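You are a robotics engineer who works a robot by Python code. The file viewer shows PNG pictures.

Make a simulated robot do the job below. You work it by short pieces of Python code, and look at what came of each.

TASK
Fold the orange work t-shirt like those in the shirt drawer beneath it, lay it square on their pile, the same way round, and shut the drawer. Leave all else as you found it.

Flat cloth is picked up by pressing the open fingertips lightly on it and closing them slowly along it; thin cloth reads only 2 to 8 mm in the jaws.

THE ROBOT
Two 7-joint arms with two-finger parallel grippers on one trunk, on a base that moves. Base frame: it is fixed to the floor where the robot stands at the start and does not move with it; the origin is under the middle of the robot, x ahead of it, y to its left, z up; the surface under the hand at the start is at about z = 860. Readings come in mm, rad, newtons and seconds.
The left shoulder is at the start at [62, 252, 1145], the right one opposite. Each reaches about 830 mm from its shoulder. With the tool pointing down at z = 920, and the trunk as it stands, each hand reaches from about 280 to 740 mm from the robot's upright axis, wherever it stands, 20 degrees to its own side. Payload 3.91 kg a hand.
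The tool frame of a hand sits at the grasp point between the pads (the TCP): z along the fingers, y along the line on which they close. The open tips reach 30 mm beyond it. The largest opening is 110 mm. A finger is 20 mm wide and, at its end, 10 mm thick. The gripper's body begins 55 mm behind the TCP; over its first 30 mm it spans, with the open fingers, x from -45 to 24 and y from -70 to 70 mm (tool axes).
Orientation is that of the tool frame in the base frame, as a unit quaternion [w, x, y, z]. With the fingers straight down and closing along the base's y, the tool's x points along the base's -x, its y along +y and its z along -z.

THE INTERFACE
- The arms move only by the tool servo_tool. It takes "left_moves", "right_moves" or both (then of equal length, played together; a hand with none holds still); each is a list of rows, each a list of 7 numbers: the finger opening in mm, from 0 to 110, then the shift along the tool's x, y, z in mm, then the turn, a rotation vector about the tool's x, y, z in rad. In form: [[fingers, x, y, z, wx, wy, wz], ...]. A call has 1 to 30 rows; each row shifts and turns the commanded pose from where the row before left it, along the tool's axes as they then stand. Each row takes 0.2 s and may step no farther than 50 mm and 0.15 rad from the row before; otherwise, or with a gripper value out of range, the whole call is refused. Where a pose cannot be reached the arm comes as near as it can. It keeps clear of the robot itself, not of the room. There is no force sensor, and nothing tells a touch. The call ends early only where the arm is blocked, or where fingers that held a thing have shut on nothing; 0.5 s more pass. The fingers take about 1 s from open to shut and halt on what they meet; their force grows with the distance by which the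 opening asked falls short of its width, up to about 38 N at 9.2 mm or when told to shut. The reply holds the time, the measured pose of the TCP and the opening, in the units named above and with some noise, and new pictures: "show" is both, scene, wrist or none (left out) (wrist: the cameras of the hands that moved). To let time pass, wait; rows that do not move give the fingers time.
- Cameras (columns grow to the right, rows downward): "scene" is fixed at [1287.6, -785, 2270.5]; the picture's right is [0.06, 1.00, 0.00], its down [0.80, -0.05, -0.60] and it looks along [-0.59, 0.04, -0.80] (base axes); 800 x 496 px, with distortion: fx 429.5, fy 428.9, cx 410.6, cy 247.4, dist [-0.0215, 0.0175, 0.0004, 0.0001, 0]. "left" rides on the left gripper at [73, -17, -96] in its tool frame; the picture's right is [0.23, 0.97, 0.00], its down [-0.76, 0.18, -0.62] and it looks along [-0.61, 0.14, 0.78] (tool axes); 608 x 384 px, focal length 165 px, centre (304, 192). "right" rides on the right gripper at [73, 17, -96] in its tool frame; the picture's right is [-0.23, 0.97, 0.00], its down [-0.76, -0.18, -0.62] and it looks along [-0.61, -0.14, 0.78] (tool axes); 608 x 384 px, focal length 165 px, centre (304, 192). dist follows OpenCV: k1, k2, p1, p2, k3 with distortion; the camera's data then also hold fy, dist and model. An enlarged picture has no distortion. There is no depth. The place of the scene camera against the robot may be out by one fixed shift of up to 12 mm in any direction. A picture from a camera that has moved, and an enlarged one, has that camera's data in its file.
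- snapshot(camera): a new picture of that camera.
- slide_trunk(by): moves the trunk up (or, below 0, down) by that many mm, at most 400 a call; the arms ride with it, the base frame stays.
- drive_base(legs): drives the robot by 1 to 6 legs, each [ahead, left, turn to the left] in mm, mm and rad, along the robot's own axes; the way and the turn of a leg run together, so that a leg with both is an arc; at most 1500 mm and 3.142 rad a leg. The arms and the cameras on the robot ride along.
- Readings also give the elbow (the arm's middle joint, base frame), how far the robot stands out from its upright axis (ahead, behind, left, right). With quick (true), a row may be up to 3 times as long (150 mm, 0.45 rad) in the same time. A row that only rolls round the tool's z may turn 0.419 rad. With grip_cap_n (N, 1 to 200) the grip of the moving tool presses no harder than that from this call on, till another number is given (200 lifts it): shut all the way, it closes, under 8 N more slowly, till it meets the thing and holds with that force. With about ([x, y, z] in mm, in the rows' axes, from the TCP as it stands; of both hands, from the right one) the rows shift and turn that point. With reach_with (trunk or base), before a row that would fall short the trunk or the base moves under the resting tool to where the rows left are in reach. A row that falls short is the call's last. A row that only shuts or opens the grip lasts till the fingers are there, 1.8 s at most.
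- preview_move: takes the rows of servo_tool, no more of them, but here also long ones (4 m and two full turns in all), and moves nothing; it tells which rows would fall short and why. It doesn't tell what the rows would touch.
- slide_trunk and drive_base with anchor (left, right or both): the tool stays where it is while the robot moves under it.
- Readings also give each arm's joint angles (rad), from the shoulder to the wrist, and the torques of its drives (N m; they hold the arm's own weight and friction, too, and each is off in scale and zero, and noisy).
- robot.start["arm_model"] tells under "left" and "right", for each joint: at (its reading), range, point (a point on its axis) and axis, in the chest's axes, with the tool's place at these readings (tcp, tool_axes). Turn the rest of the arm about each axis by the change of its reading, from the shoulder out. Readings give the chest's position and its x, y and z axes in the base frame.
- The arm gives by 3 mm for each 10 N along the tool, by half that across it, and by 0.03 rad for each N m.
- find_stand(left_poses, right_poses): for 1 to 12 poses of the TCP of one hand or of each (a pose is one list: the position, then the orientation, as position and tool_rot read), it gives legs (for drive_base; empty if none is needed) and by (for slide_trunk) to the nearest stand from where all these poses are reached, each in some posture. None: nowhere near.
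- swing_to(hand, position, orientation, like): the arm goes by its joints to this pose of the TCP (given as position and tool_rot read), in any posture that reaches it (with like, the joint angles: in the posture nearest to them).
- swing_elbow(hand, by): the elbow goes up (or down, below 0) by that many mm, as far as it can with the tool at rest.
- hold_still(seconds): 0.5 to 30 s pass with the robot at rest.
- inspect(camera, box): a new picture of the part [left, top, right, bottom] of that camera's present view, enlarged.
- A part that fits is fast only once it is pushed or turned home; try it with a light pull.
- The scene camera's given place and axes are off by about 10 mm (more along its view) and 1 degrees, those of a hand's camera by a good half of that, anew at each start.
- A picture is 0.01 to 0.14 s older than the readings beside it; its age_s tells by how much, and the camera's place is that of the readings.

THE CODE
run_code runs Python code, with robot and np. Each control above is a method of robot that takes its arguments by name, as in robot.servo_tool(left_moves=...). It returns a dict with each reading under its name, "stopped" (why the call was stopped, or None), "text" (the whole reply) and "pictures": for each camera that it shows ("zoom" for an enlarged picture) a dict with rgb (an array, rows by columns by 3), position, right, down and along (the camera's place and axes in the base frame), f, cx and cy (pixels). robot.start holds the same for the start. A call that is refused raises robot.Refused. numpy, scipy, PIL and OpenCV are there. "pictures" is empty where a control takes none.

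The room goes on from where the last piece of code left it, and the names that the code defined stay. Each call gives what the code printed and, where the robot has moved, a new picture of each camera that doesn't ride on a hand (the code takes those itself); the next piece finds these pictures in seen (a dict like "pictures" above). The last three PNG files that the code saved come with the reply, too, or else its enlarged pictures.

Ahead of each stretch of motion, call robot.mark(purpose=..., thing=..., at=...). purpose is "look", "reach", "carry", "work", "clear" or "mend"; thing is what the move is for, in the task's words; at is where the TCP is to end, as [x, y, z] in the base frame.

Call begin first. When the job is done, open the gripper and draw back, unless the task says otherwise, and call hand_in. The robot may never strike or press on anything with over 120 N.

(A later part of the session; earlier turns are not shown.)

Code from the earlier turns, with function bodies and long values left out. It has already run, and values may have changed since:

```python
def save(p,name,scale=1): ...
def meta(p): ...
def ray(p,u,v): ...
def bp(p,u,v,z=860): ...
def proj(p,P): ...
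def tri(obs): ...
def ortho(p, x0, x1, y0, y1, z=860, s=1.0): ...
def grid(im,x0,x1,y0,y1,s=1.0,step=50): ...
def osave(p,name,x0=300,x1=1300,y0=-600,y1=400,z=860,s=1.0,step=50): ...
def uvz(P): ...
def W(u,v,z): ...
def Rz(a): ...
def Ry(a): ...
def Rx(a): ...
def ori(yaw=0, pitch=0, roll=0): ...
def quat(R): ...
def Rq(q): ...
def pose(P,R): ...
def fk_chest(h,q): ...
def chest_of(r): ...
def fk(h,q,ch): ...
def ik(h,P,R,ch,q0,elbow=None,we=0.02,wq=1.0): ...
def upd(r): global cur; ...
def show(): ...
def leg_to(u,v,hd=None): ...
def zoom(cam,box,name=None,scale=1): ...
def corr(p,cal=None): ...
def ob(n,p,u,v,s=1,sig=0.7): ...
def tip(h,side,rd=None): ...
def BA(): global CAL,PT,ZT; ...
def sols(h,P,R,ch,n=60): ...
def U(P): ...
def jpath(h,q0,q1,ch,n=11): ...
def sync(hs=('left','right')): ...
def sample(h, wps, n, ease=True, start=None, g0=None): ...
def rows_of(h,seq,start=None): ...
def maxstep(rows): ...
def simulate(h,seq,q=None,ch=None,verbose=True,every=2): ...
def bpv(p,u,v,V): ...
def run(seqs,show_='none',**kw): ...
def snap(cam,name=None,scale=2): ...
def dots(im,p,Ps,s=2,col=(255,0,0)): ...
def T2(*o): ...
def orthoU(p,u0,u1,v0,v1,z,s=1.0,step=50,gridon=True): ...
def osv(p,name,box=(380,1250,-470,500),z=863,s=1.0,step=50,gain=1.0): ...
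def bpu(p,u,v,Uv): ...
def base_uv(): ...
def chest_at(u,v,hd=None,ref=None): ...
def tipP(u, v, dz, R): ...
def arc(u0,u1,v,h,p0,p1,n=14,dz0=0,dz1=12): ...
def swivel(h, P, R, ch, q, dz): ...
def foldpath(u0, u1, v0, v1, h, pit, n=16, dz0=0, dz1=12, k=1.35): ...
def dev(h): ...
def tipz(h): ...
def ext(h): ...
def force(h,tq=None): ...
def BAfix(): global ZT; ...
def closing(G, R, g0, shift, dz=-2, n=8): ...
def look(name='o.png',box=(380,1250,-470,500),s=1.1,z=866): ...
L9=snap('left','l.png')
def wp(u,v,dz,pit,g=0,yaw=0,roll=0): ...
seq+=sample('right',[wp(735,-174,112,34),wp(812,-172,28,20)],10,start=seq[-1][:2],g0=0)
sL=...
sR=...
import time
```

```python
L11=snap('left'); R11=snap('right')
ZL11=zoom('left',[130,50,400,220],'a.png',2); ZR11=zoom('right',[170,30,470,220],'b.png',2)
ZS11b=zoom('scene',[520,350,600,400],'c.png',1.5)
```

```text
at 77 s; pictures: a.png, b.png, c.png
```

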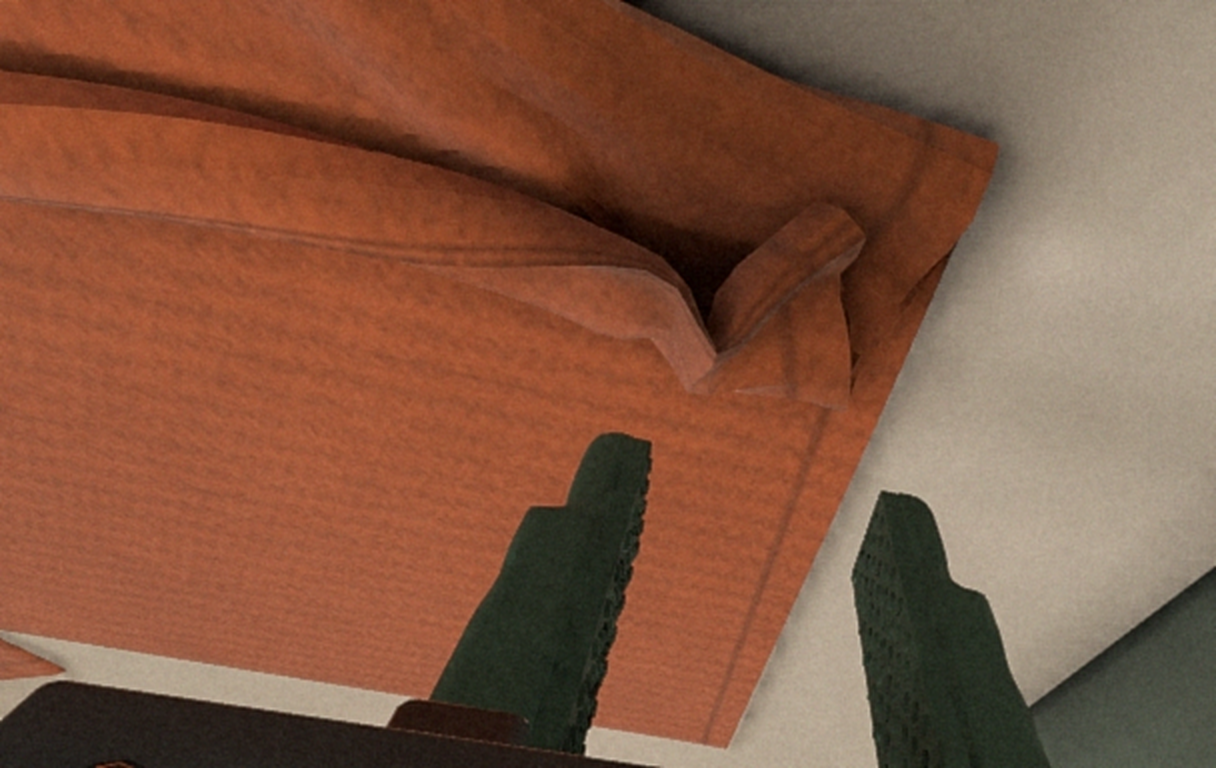

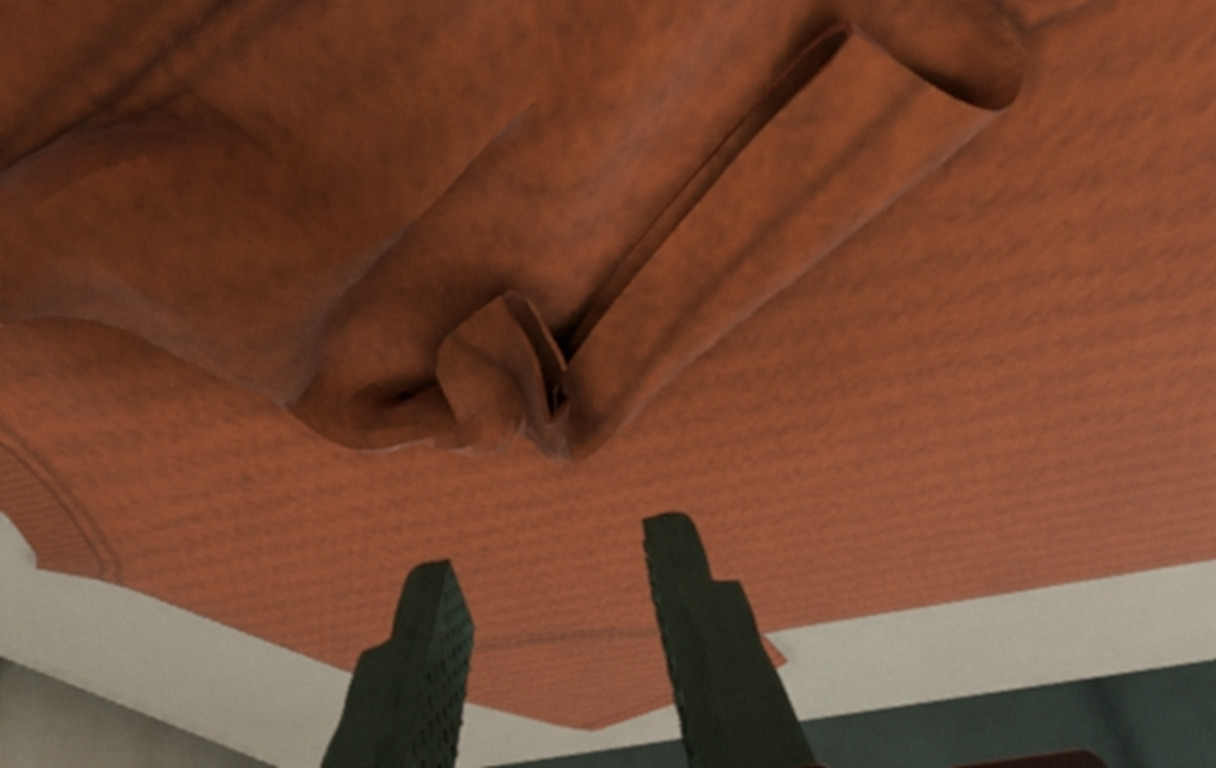

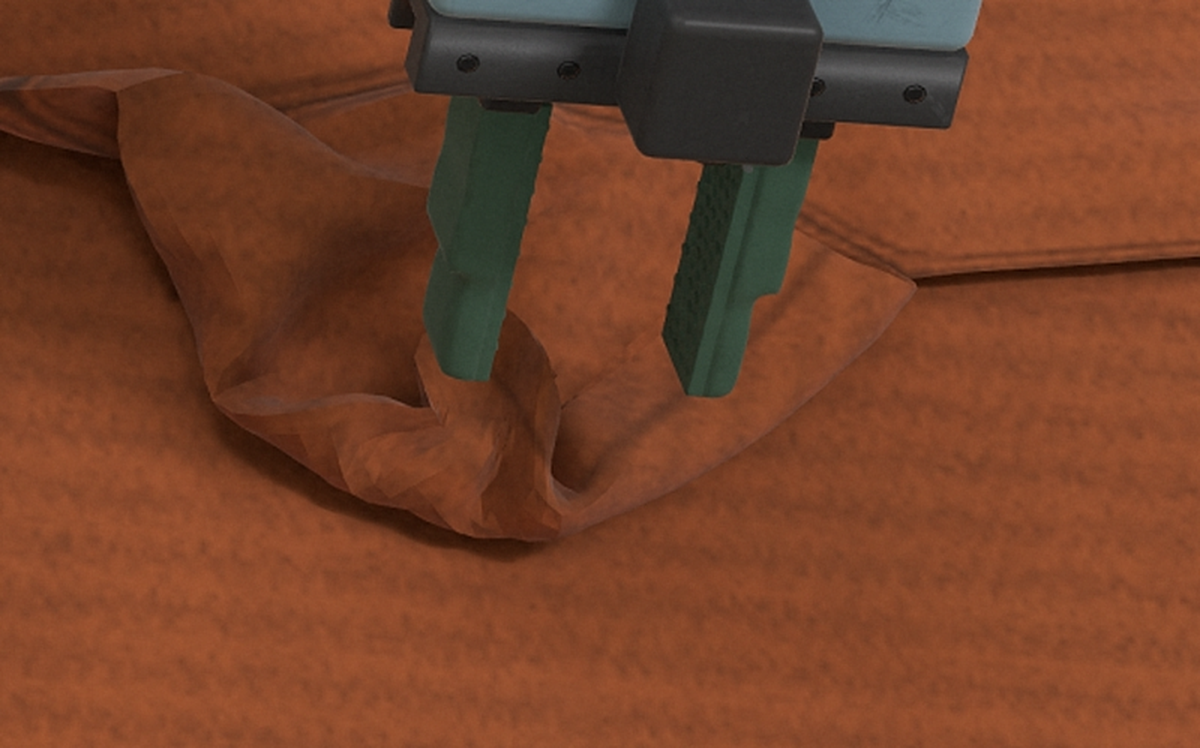

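```python
print('loop',T2((ZS11b,915,285,1.5),(ZR11,1010,100,2)))
print('tip',T2((ZS11b,510,310,1.5),(ZR11,510,292,2)))
print('kink',T2((ZS11b,215,400,1.5),(ZR11,288,405,2)))
print('front',T2((ZS11b,560,525,1.5),(ZR11,580,458,2)))
print('B',[uvz(bp(corr(ZR11),848/2,28/2,z)) for z in(872,878,884)])
ZS11c=zoom('scene',[640,335,710,379],'c.png',1.5)
print('hemcorner',[uvz(bp(corr(ZL11),862/2,235/2,z)) for z in(875,885,895)],[uvz(bp(corr(ZL11),640/2,265/2,z)) for z in(875,885,895)])
```

```text
loop (array([781.3, -70.1, 881. ]), array([2.8, 2.8]))
tip (array([ 792.6, -163.4,  882.1]), array([3.6, 3.6]))
kink (array([ 814.3, -228.6,  872.9]), array([3.1, 3.1]))
front (array([ 843.4, -158.6,  885.6]), array([2.2, 2.2]))
B [array([ 767.4, -100.6,  872. ]), array([ 764.3, -102.9,  878. ]), array([ 761.2, -105.1,  884. ])]
hemcorner [array([700.8, 317.2, 875. ]), array([694.7, 315.7, 885. ]), array([688.7, 314.1, 895. ])] [array([720. , 272.8, 875. ]), array([712.6, 274.2, 885. ]), array([705.3, 275.7, 895. ])]
at 77 s; pictures: c.png
```

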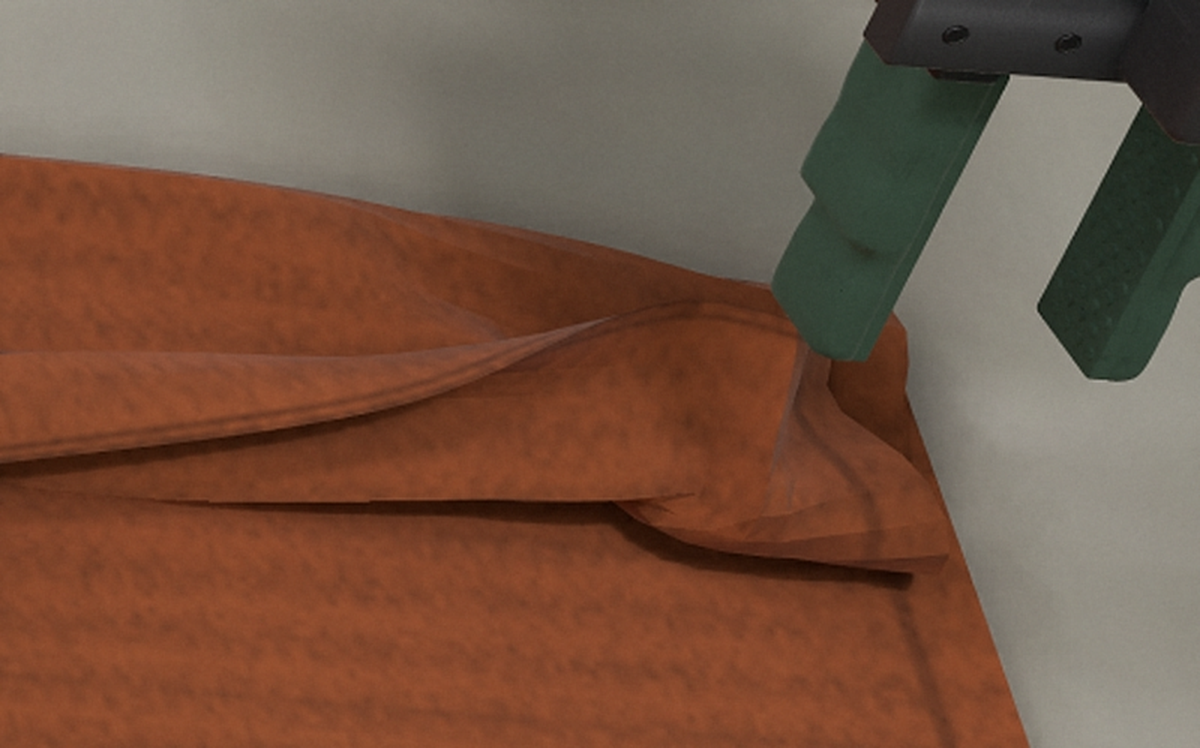

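```python
robot.mark(purpose='work',thing='t-shirt sleeve end and hem corner (smooth)',at=list(tipP(900,-142,12,ori(0,30))))
sL=sample('left',[wp(682,294,45,20,34),wp(672,290,15,16,34)],5)
sR=sample('right',[wp(765,-145,48,22,45),wp(748,-138,13,16,45)],5)
sL+=sample('left',[wp(745,290,14,20,34)],6,start=sL[-1][:2],g0=34,ease=False)
sR+=sample('right',[wp(835,-140,12,24,45)],6,start=sR[-1][:2],g0=45,ease=False)
print(robot.preview_move(left_moves=rows_of('left',sL),right_moves=rows_of('right',sR))['text'])
r=run({'left':sL,'right':sR}); show()
ZS12=look(); zoom('scene',[490,325,620,406],'b.png',1.5); zoom('scene',[590,320,720,401],'a.png',1.5)
```

```text
every row is in reach
left tcp [735.1 290.4 904.9] elbow [ 371.   310.4 1010.9] grip 34.0 q [0.761, 0.084, -0.103, 1.278, 0.105, -1.559, 0.079]
right tcp [ 822.9 -139.4  902.4] elbow [ 443.7 -192.5 1107.9] grip 44.6 q [1.136, -0.051, -0.3, 0.567, 0.136, -1.152, 0.216]
base [145.3  34.9   0. ] -7.849521793292279 chest [ 128.1   35.4 1262. ] [0.9833, -0.133, -0.1239] trunk [-514.0, 0.0] out [700.0, 280.0, 330.0, 310.0] stopped None t 79.9
at 80 s; pictures: scene, o.png, b.png, a.png
```

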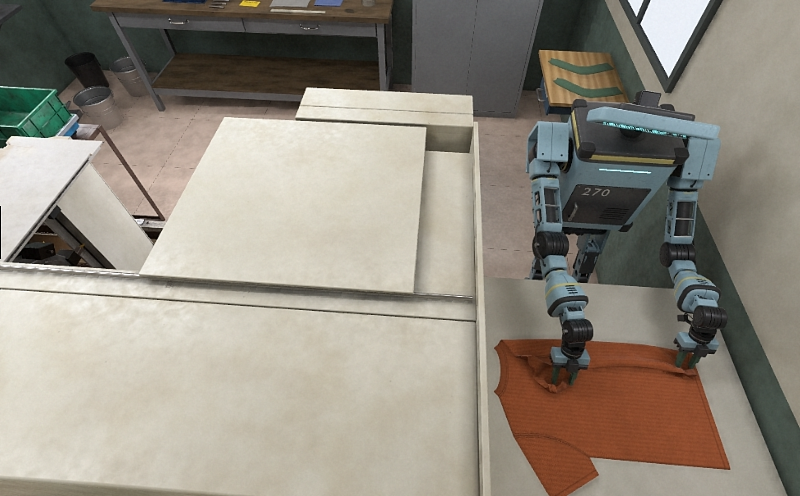

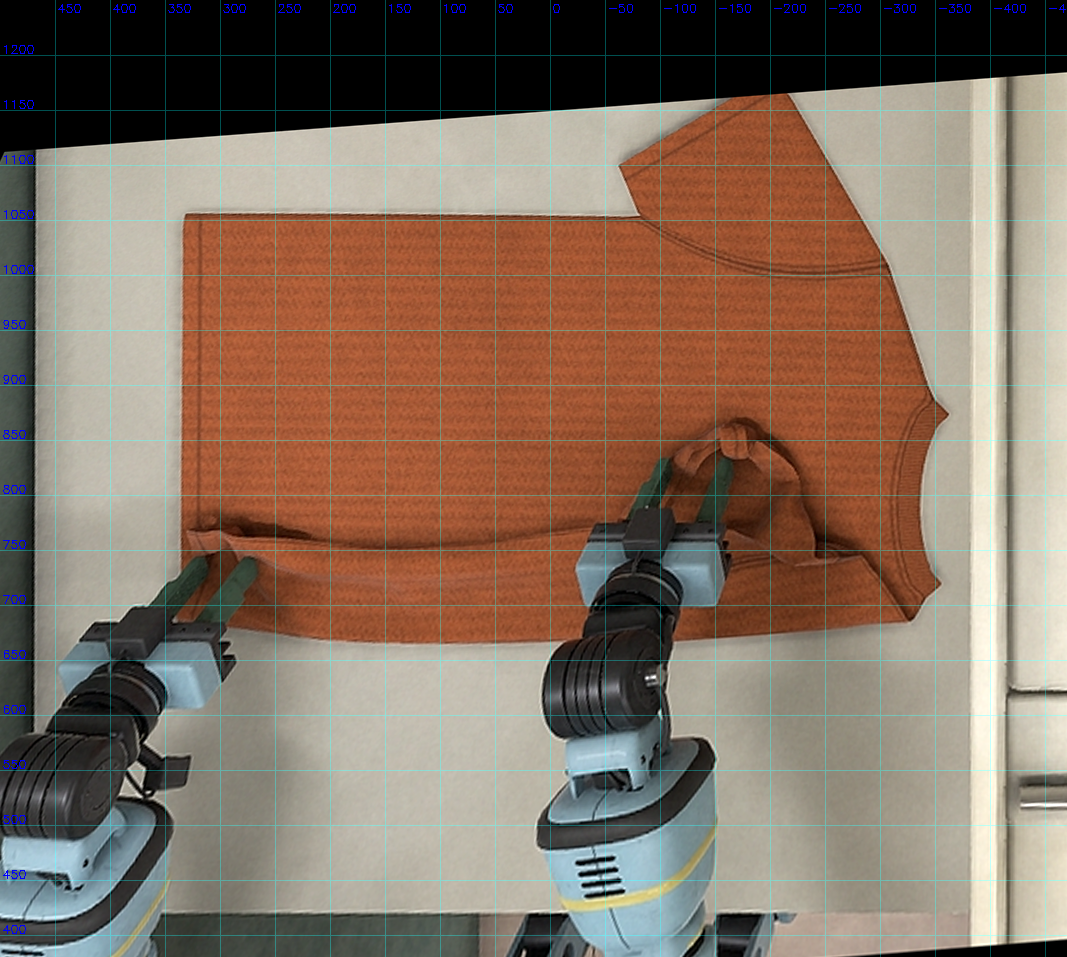

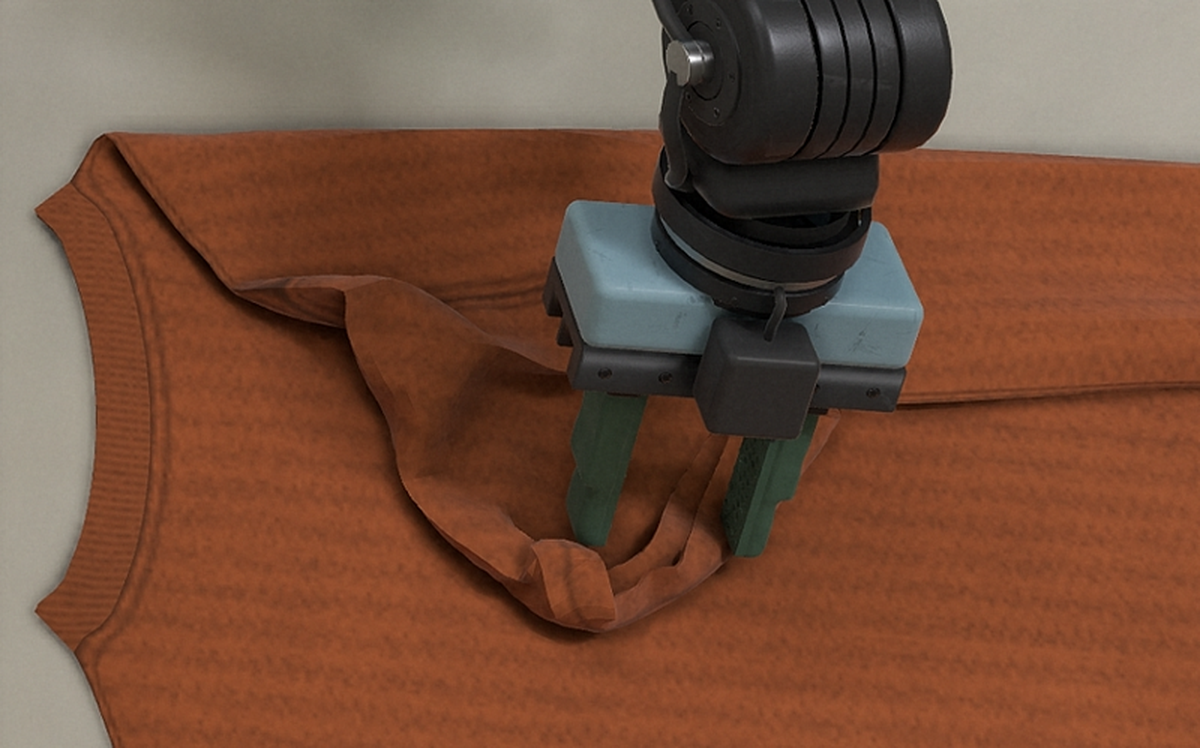

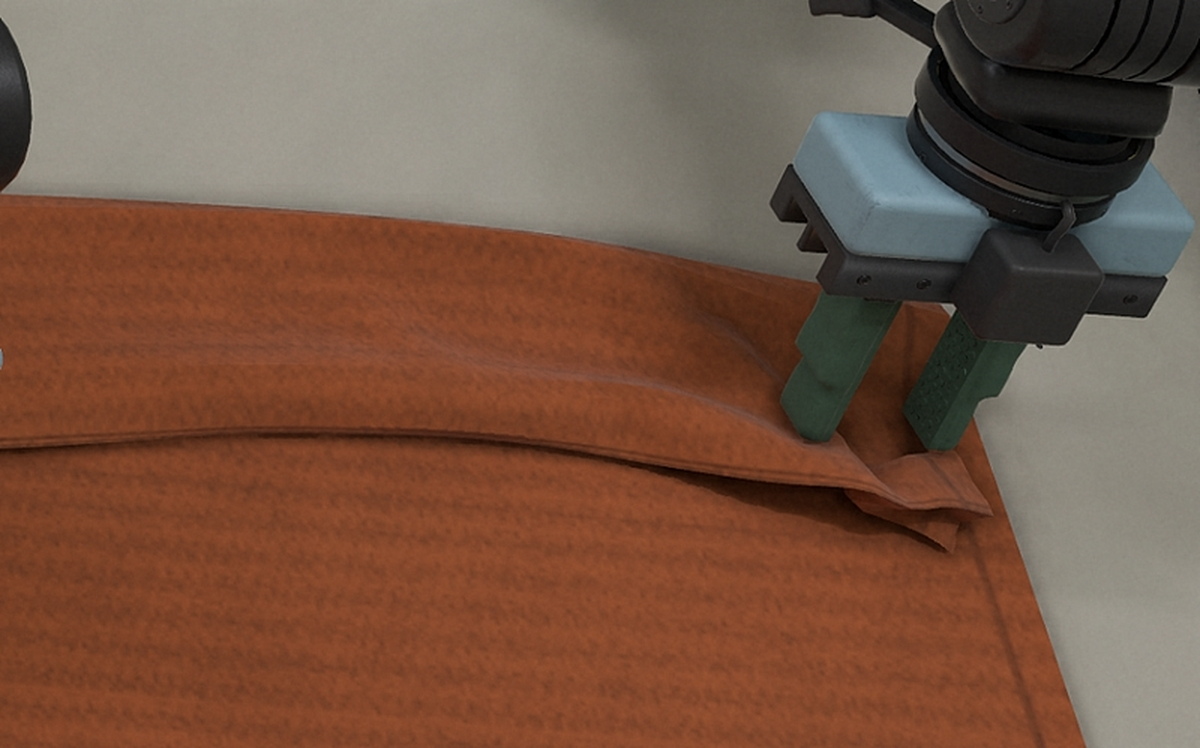

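```python
sL=sample('left',[wp(808,292,12,26,34)],6,ease=False)
sR=sample('right',[wp(908,-146,12,44,45)],6,ease=False)
sL+=sample('left',[wp(805,296,45,28,36),wp(750,300,62,26,40)],5,start=sL[-1][:2],g0=34)
sR+=sample('right',[wp(900,-152,48,44,45),wp(800,-215,70,32,44)],5,start=sR[-1][:2],g0=45)
simulate('right',sR,every=3)
t=robot.preview_move(left_moves=rows_of('left',sL),right_moves=rows_of('right',sR))['text']; print(t,maxstep(rows_of('right',sR)))
if t.startswith('every'):
    r=run({'left':sL,'right':sR}); show()
ZS13=look(); zoom('scene',[490,325,620,406],'b.png',1.5); zoom('scene',[590,320,720,401],'a.png',1.5)
```

```text
2 [ 855.  -143.   901.3] elb [ 450.  -188.5 1122.2] [ 1.18 -0.06 -0.31  0.41  0.11 -0.88  0.23] 0.0 0.0
5 [ 887.2 -146.   899.4] elb [ 458.3 -180.6 1144.4] [ 1.26 -0.08 -0.34  0.19  0.09 -0.55  0.26] 8.5 0.01
8 [ 845.6 -174.8  953.5] elb [ 425.8 -228.5 1076.2] [ 1.03  0.06 -0.32  0.89  0.15 -1.1   0.22] 0.0 0.0
10 [ 784.1 -215.   960.2] elb [ 391.  -267.4 1037.2] [ 0.87  0.17 -0.27  1.25  0.22 -1.39  0.2 ] 0.0 0.0
right hand would fall short: row 5, 6 (row 5: the arm is stretched; short by 11.0 mm and 0.052 rad; another posture of the arm reaches the last pose; with reach_with the robot looks for a place from which the rows are in reach) (39.4, 0.067)
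at 80 s; pictures: scene, o.png, b.png, a.png
```

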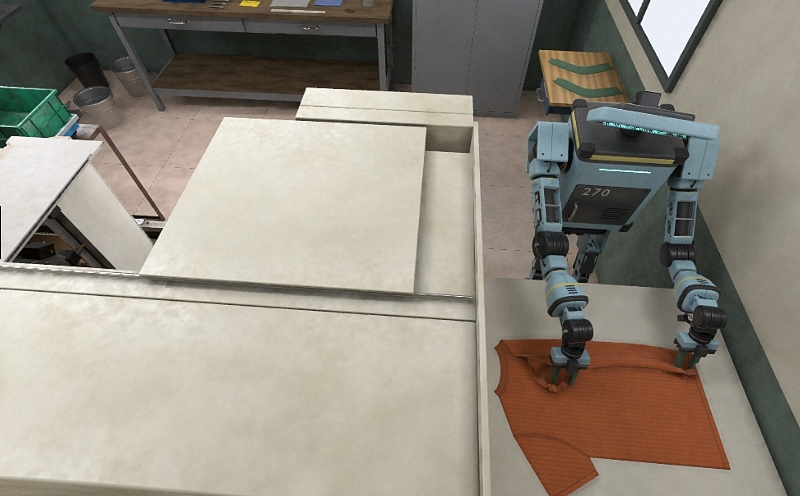

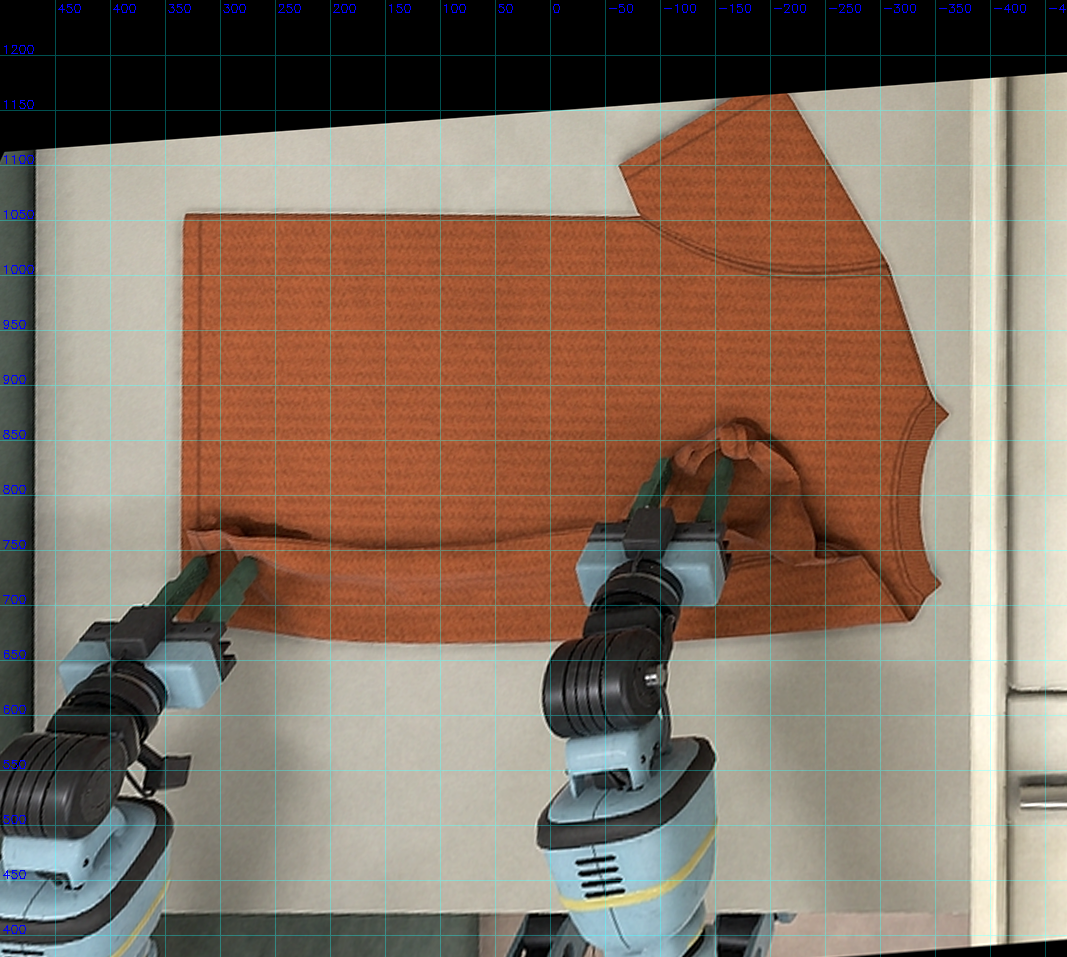

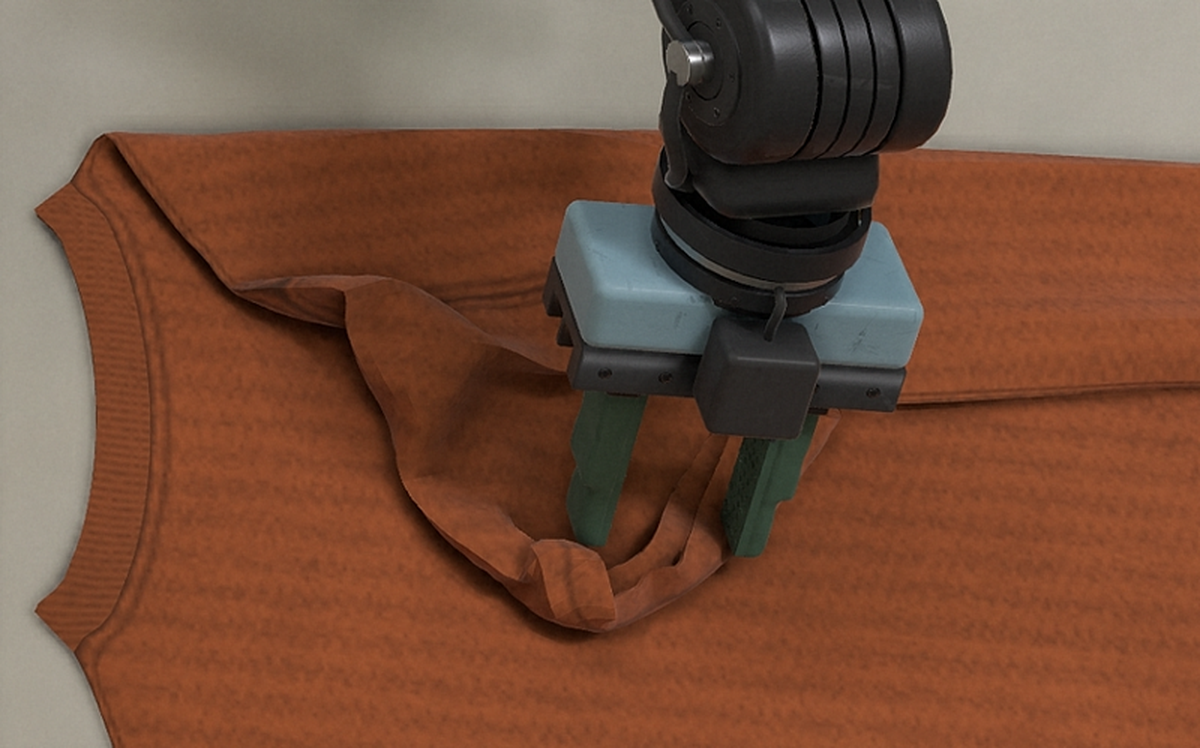

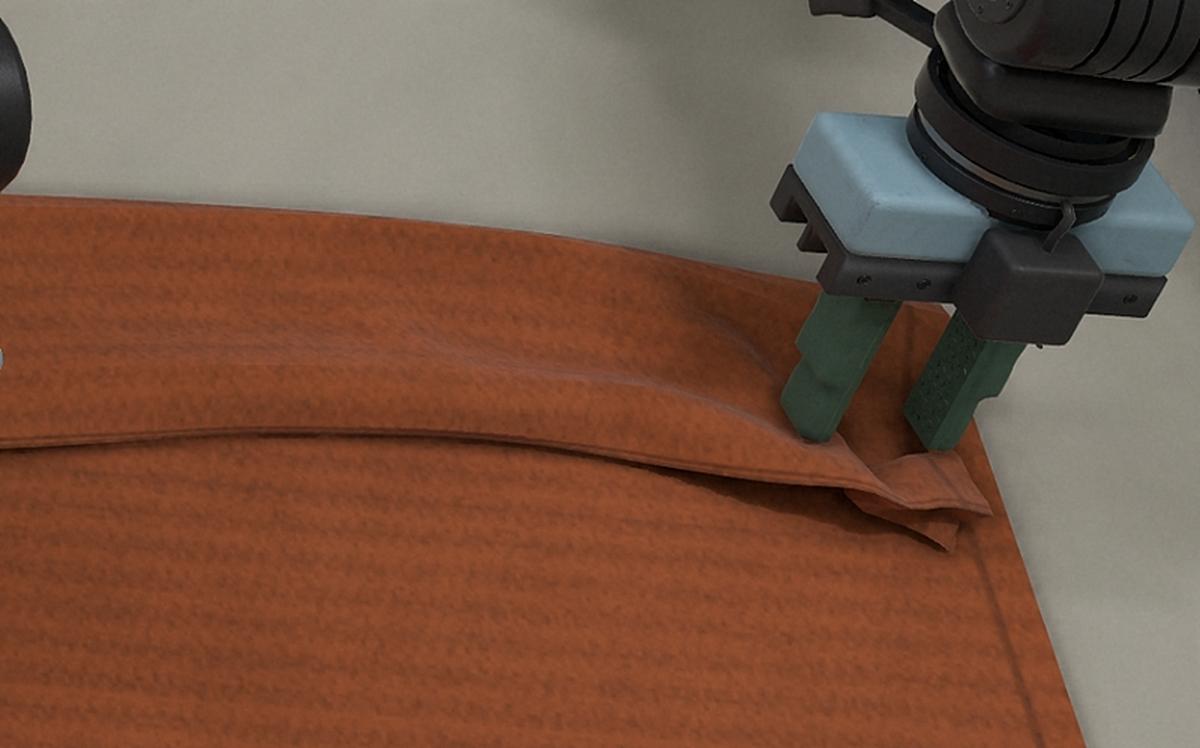

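```python
for ue in (898,892,886,880):
    sR=sample('right',[wp(ue,-156,12,46,45)],6,ease=False)
    sR+=sample('right',[wp(ue-4,-160,48,46,45),wp(800,-215,70,32,44)],5,start=sR[-1][:2],g0=45)
    t=robot.preview_move(left_moves=rows_of('left',sL),right_moves=rows_of('right',sR))['text']; print(ue,t,maxstep(rows_of('right',sR)))
    if t.startswith('every'):
        r=run({'left':sL,'right':sR}); show(); break
ZS13=look(); zoom('scene',[490,325,620,406],'b.png',1.5); zoom('scene',[590,320,720,401],'a.png',1.5)
```

```text
898 every row is in reach (37.8, 0.08)
left tcp [737.4 300.  952.4] elbow [ 366.9  318.9 1010.1] grip 40.0 q [0.749, 0.106, -0.086, 1.426, 0.117, -1.59, 0.075]
right tcp [ 784.3 -214.8  960. ] elbow [ 390.7 -266.8 1037.9] grip 44.6 q [0.866, 0.171, -0.276, 1.246, 0.216, -1.386, 0.201]
base [145.4  34.9   0. ] -7.849521793292279 chest [ 127.5   35.4 1262.5] [0.9838, -0.133, -0.1203] trunk [-514.0, 0.0] out [670.0, 280.0, 340.0, 360.0] stopped None t 82.9
at 83 s; pictures: scene, o.png, b.png, a.png
```

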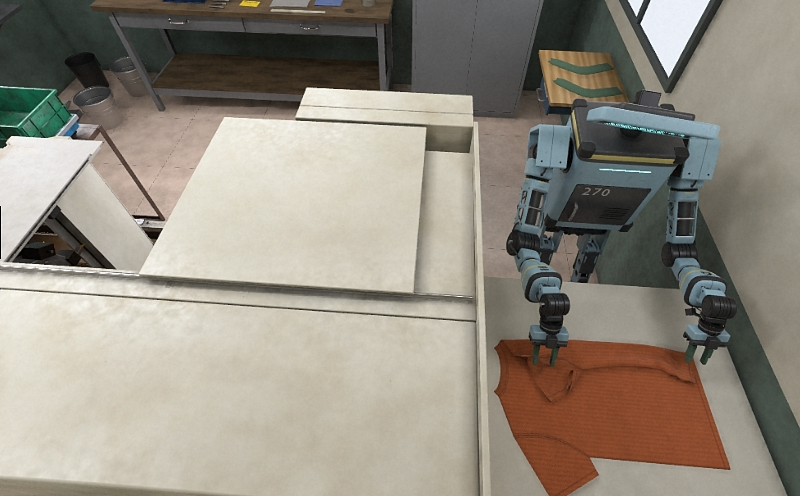

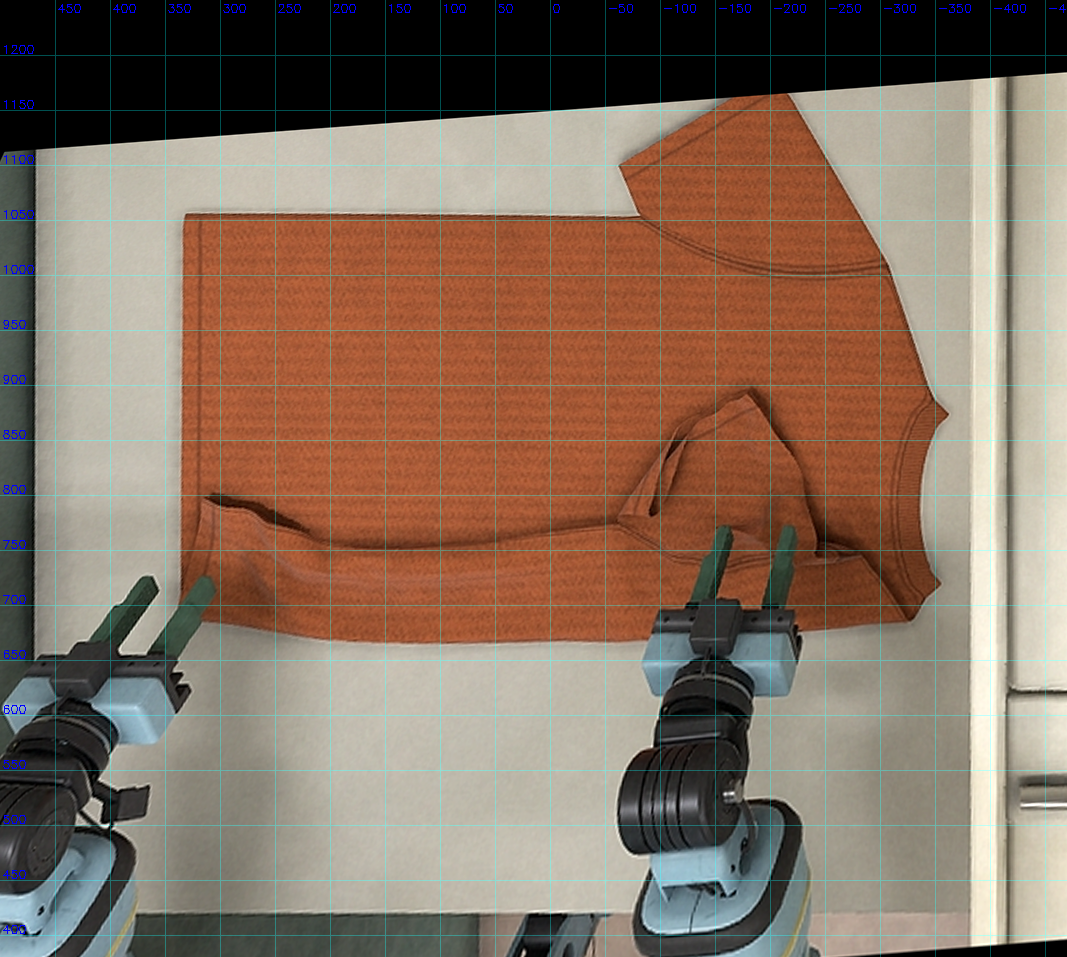

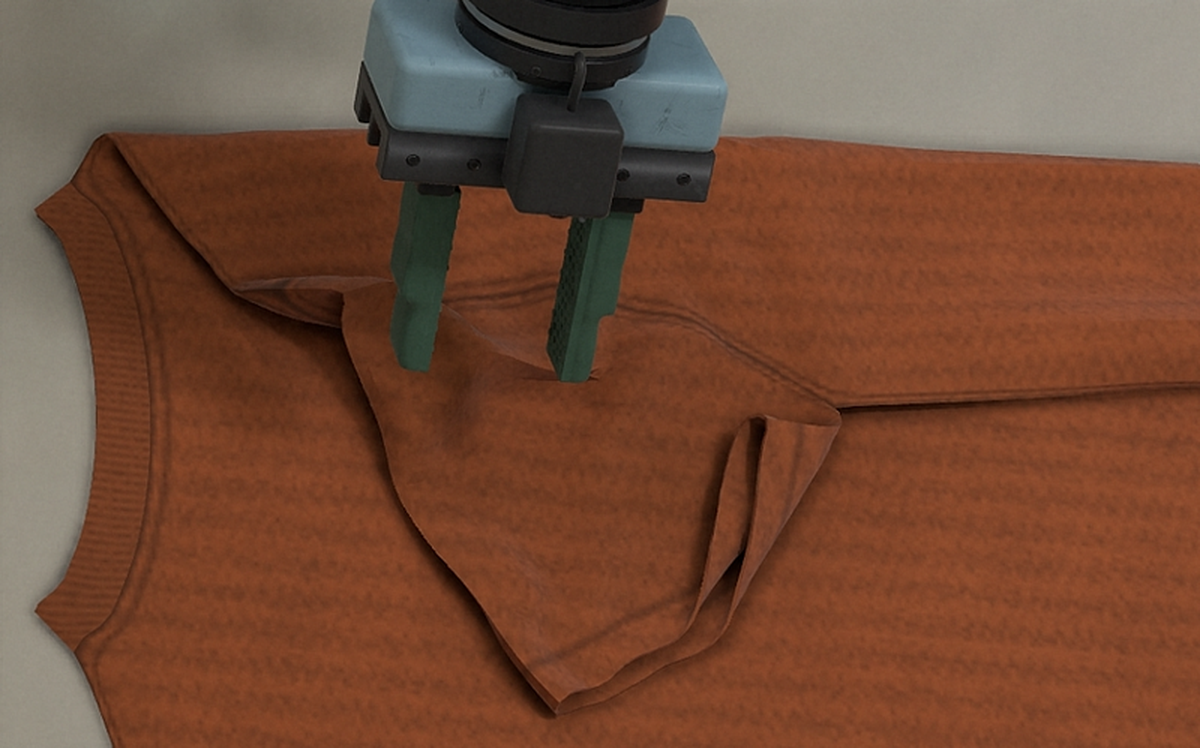

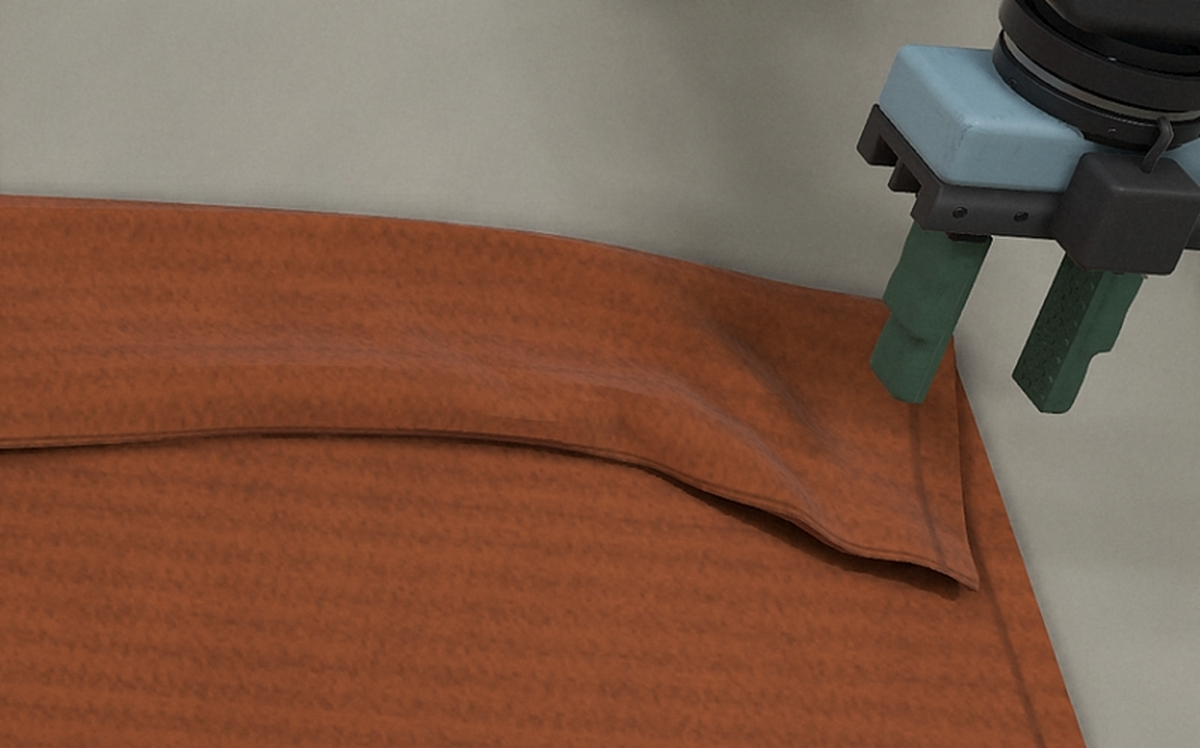

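```python
GL=(702,280); GR=(701,-262); RL=ori(0,18); RR=ori(0,18)
robot.mark(purpose='reach',thing='t-shirt near fold',at=list(tipP(*GR,0,RR)))
sL=sample('left',[wp(GL[0]+2,GL[1],24,19,38),wp(*GL,6,18,38)],5)+[wp(*GL,-1.5,18,38)]
sR=sample('right',[wp(GR[0]+6,GR[1]+2,30,20,38),wp(*GR,6,18,38)],5)+[wp(*GR,-1,18,38)]
sL+=closing(GL,RL,38,(0,-15),dz=-1.5,n=7); sR+=closing(GR,RR,38,(0,15),dz=-1,n=7)
o=simulate('right',sR,every=6); print(maxstep(rows_of('right',sR)))
dL=sample('left',[wp(460,265,6,22)],14,start=sL[-1][:2],g0=0); dR=sample('right',[wp(459,-247,6,22)],14,start=sR[-1][:2],g0=0)
simulate('right',dR,q=o[-1][0],every=7); o=simulate('left',sL,every=20); simulate('left',dL,q=o[-1][0],every=7)
r=run({'left':sL,'right':sR}); show()
for h in('left','right'): print(h,dev(h),tipz(h))
zoom('left',[200,90,400,216],'a.png',2); zoom('right',[210,100,410,226],'b.png',2); ZS14=look()
```

```text
5 [ 691.7 -262.   890.7] elb [ 335.7 -302.8  998.8] [ 0.66  0.28 -0.22  1.42  0.32 -1.59  0.16] 0.0 0.0
11 [ 691.7 -251.3  890.7] elb [ 336.7 -297.3  997.7] [ 0.66  0.26 -0.23  1.43  0.3  -1.59  0.18] 0.0 0.0
14 [ 691.7 -247.   890.7] elb [ 337.1 -295.1  997.4] [ 0.66  0.26 -0.24  1.43  0.3  -1.6   0.19] 0.0 0.0
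(33.6, 0.063)
6 [ 569.7 -247.   894.1] elb [ 229.7 -322.8  954.5] [ 0.3   0.34 -0.17  1.96  0.3  -1.72  0.28] 0.0 0.0
13 [ 447.8 -247.   897.4] elb [ 108.8 -341.5  952.4] [-0.09  0.39 -0.09  2.37  0.27 -1.7   0.34] 0.0 0.0
14 [692.7 265.  890.2] elb [339.5 301.5 986.2] [ 0.64  0.06 -0.13  1.44  0.08 -1.63  0.13] 0.0 0.0
6 [570.7 265.  893.8] elb [232.3 313.1 937.6] [ 0.28  0.09 -0.13  1.97  0.06 -1.78  0.16] 0.0 0.0
13 [448.8 265.  897.4] elb [110.9 324.7 930.2] [-0.08  0.13 -0.14  2.37  0.02 -1.78  0.2 ] 0.0 0.0
left tcp [693.5 265.8 892.9] elbow [341.  301.5 988. ] grip 2.8 q [0.648, 0.058, -0.127, 1.433, 0.082, -1.637, 0.129]
right tcp [ 692.  -247.7  894.5] elbow [ 337.8 -296.   998. ] grip 2.1 q [0.663, 0.257, -0.236, 1.433, 0.297, -1.597, 0.185]
base [145.3  34.9   0. ] -7.849521793292279 chest [ 126.3   35.5 1262.5] [0.9839, -0.1331, -0.1191] trunk [-514.0, 0.0] out [580.0, 280.0, 320.0, 390.0] stopped None t 86.2
left [0.8 0.8 2.7] 862.2
right [ 0.2 -0.7  3.8] 863.8
at 86 s; pictures: scene, a.png, b.png, o.png
```

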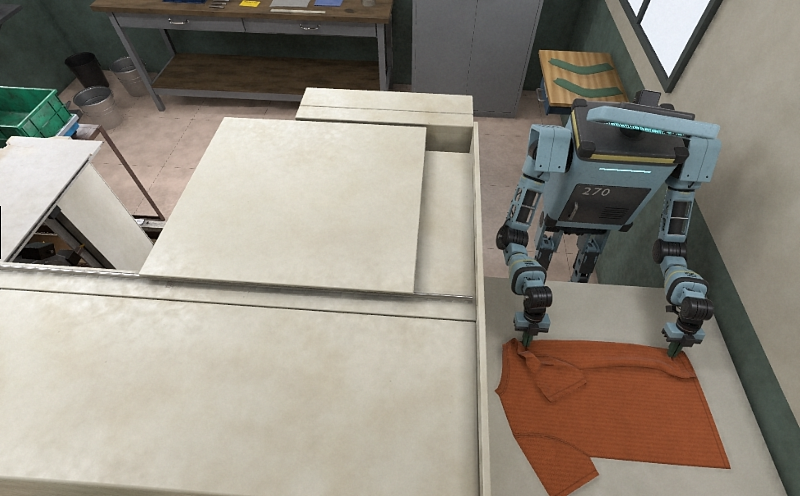

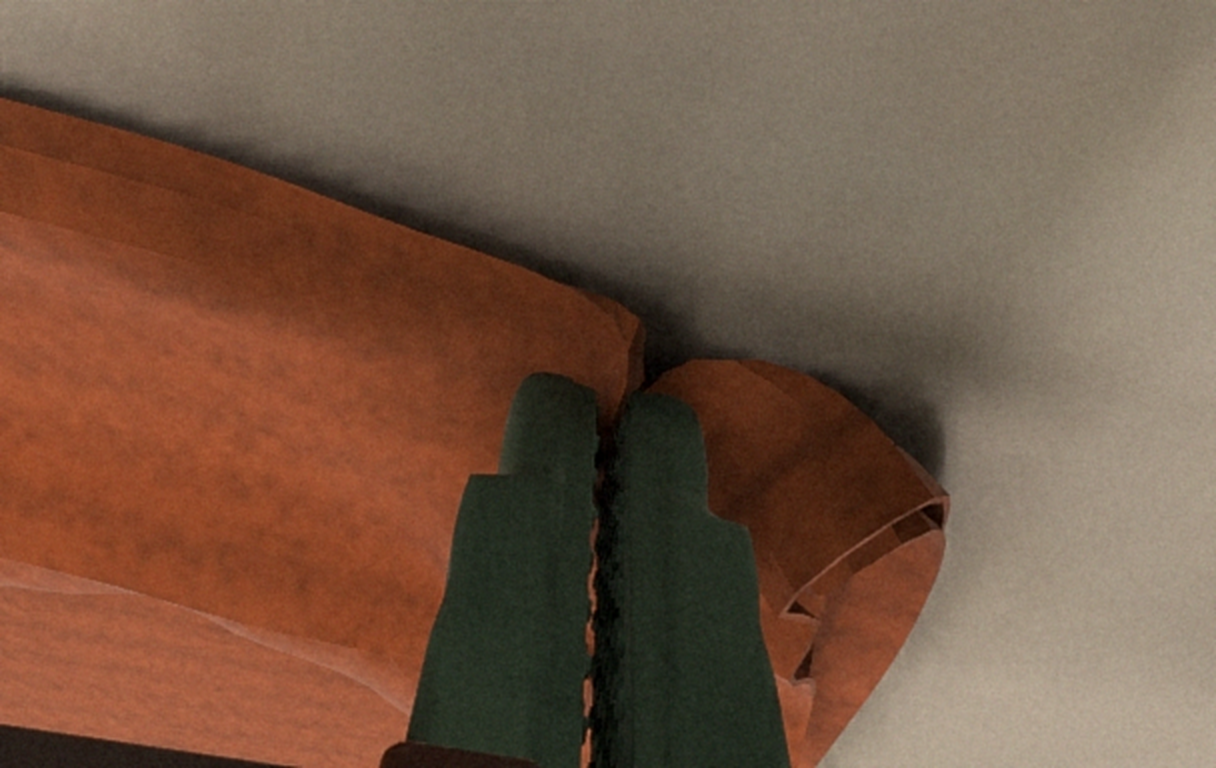

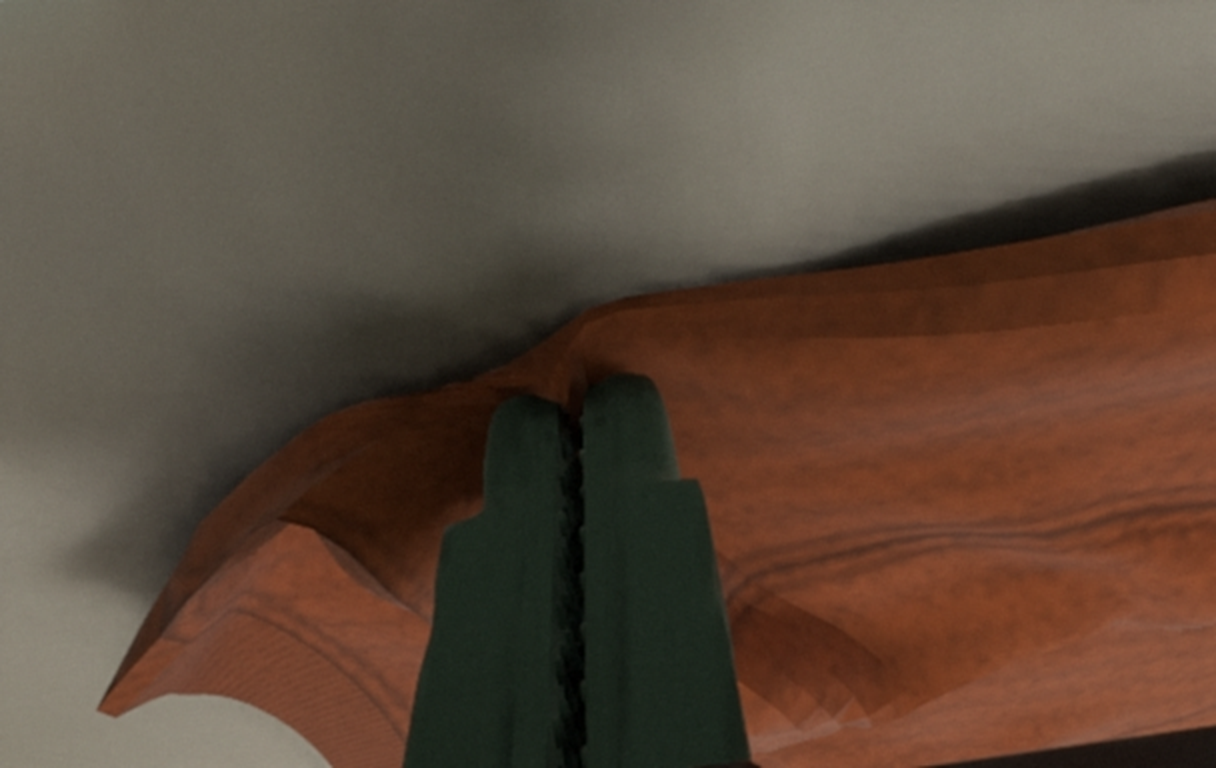

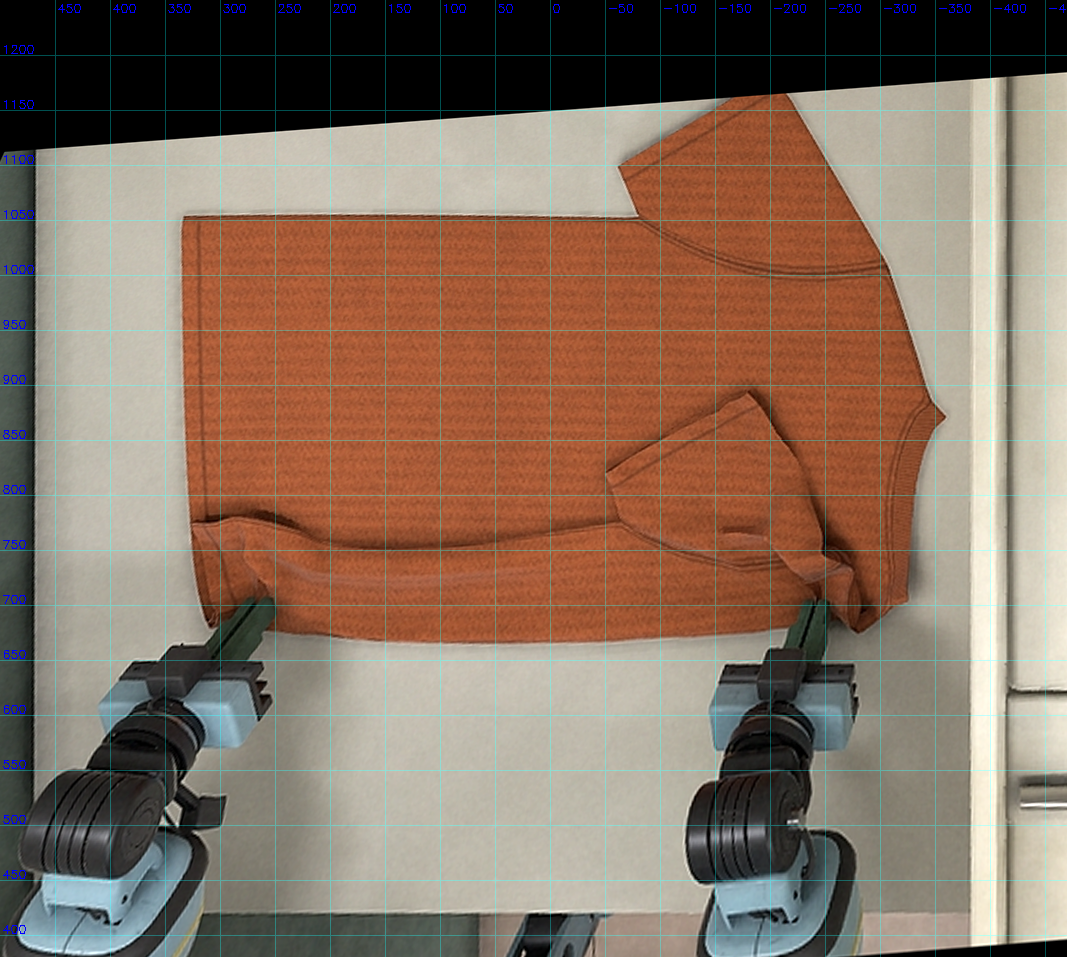

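```python
robot.mark(purpose='carry',thing='t-shirt',at=list(tipP(459,-247,5,ori(0,22))))
dL=sample('left',[wp(690,265,5,18),wp(462,265,5,22)],18,g0=0); dR=sample('right',[wp(689,-247,7,18),wp(461,-247,7,22)],18,g0=0)
r=run({'left':dL,'right':dR}); show()
ZS15=look(); L15=snap('left','l.png'); R15=snap('right','r.png')
```

```text
left tcp [450.9 265.4 896.8] elbow [112.4 322.3 930.1] grip 2.5 q [-0.079, 0.117, -0.136, 2.368, 0.023, -1.77, 0.185]
right tcp [ 449.5 -247.7  898.6] elbow [ 112.1 -343.6  952. ] grip 2.1 q [-0.084, 0.398, -0.093, 2.365, 0.278, -1.709, 0.347]
base [145.3  34.9   0. ] -7.849521793292279 chest [ 127.4   35.4 1262.3] [0.9837, -0.133, -0.1211] trunk [-514.0, 0.0] out [330.0, 280.0, 340.0, 440.0] stopped None t 90.2
at 90 s; pictures: scene, o.png, l.png, r.png
```

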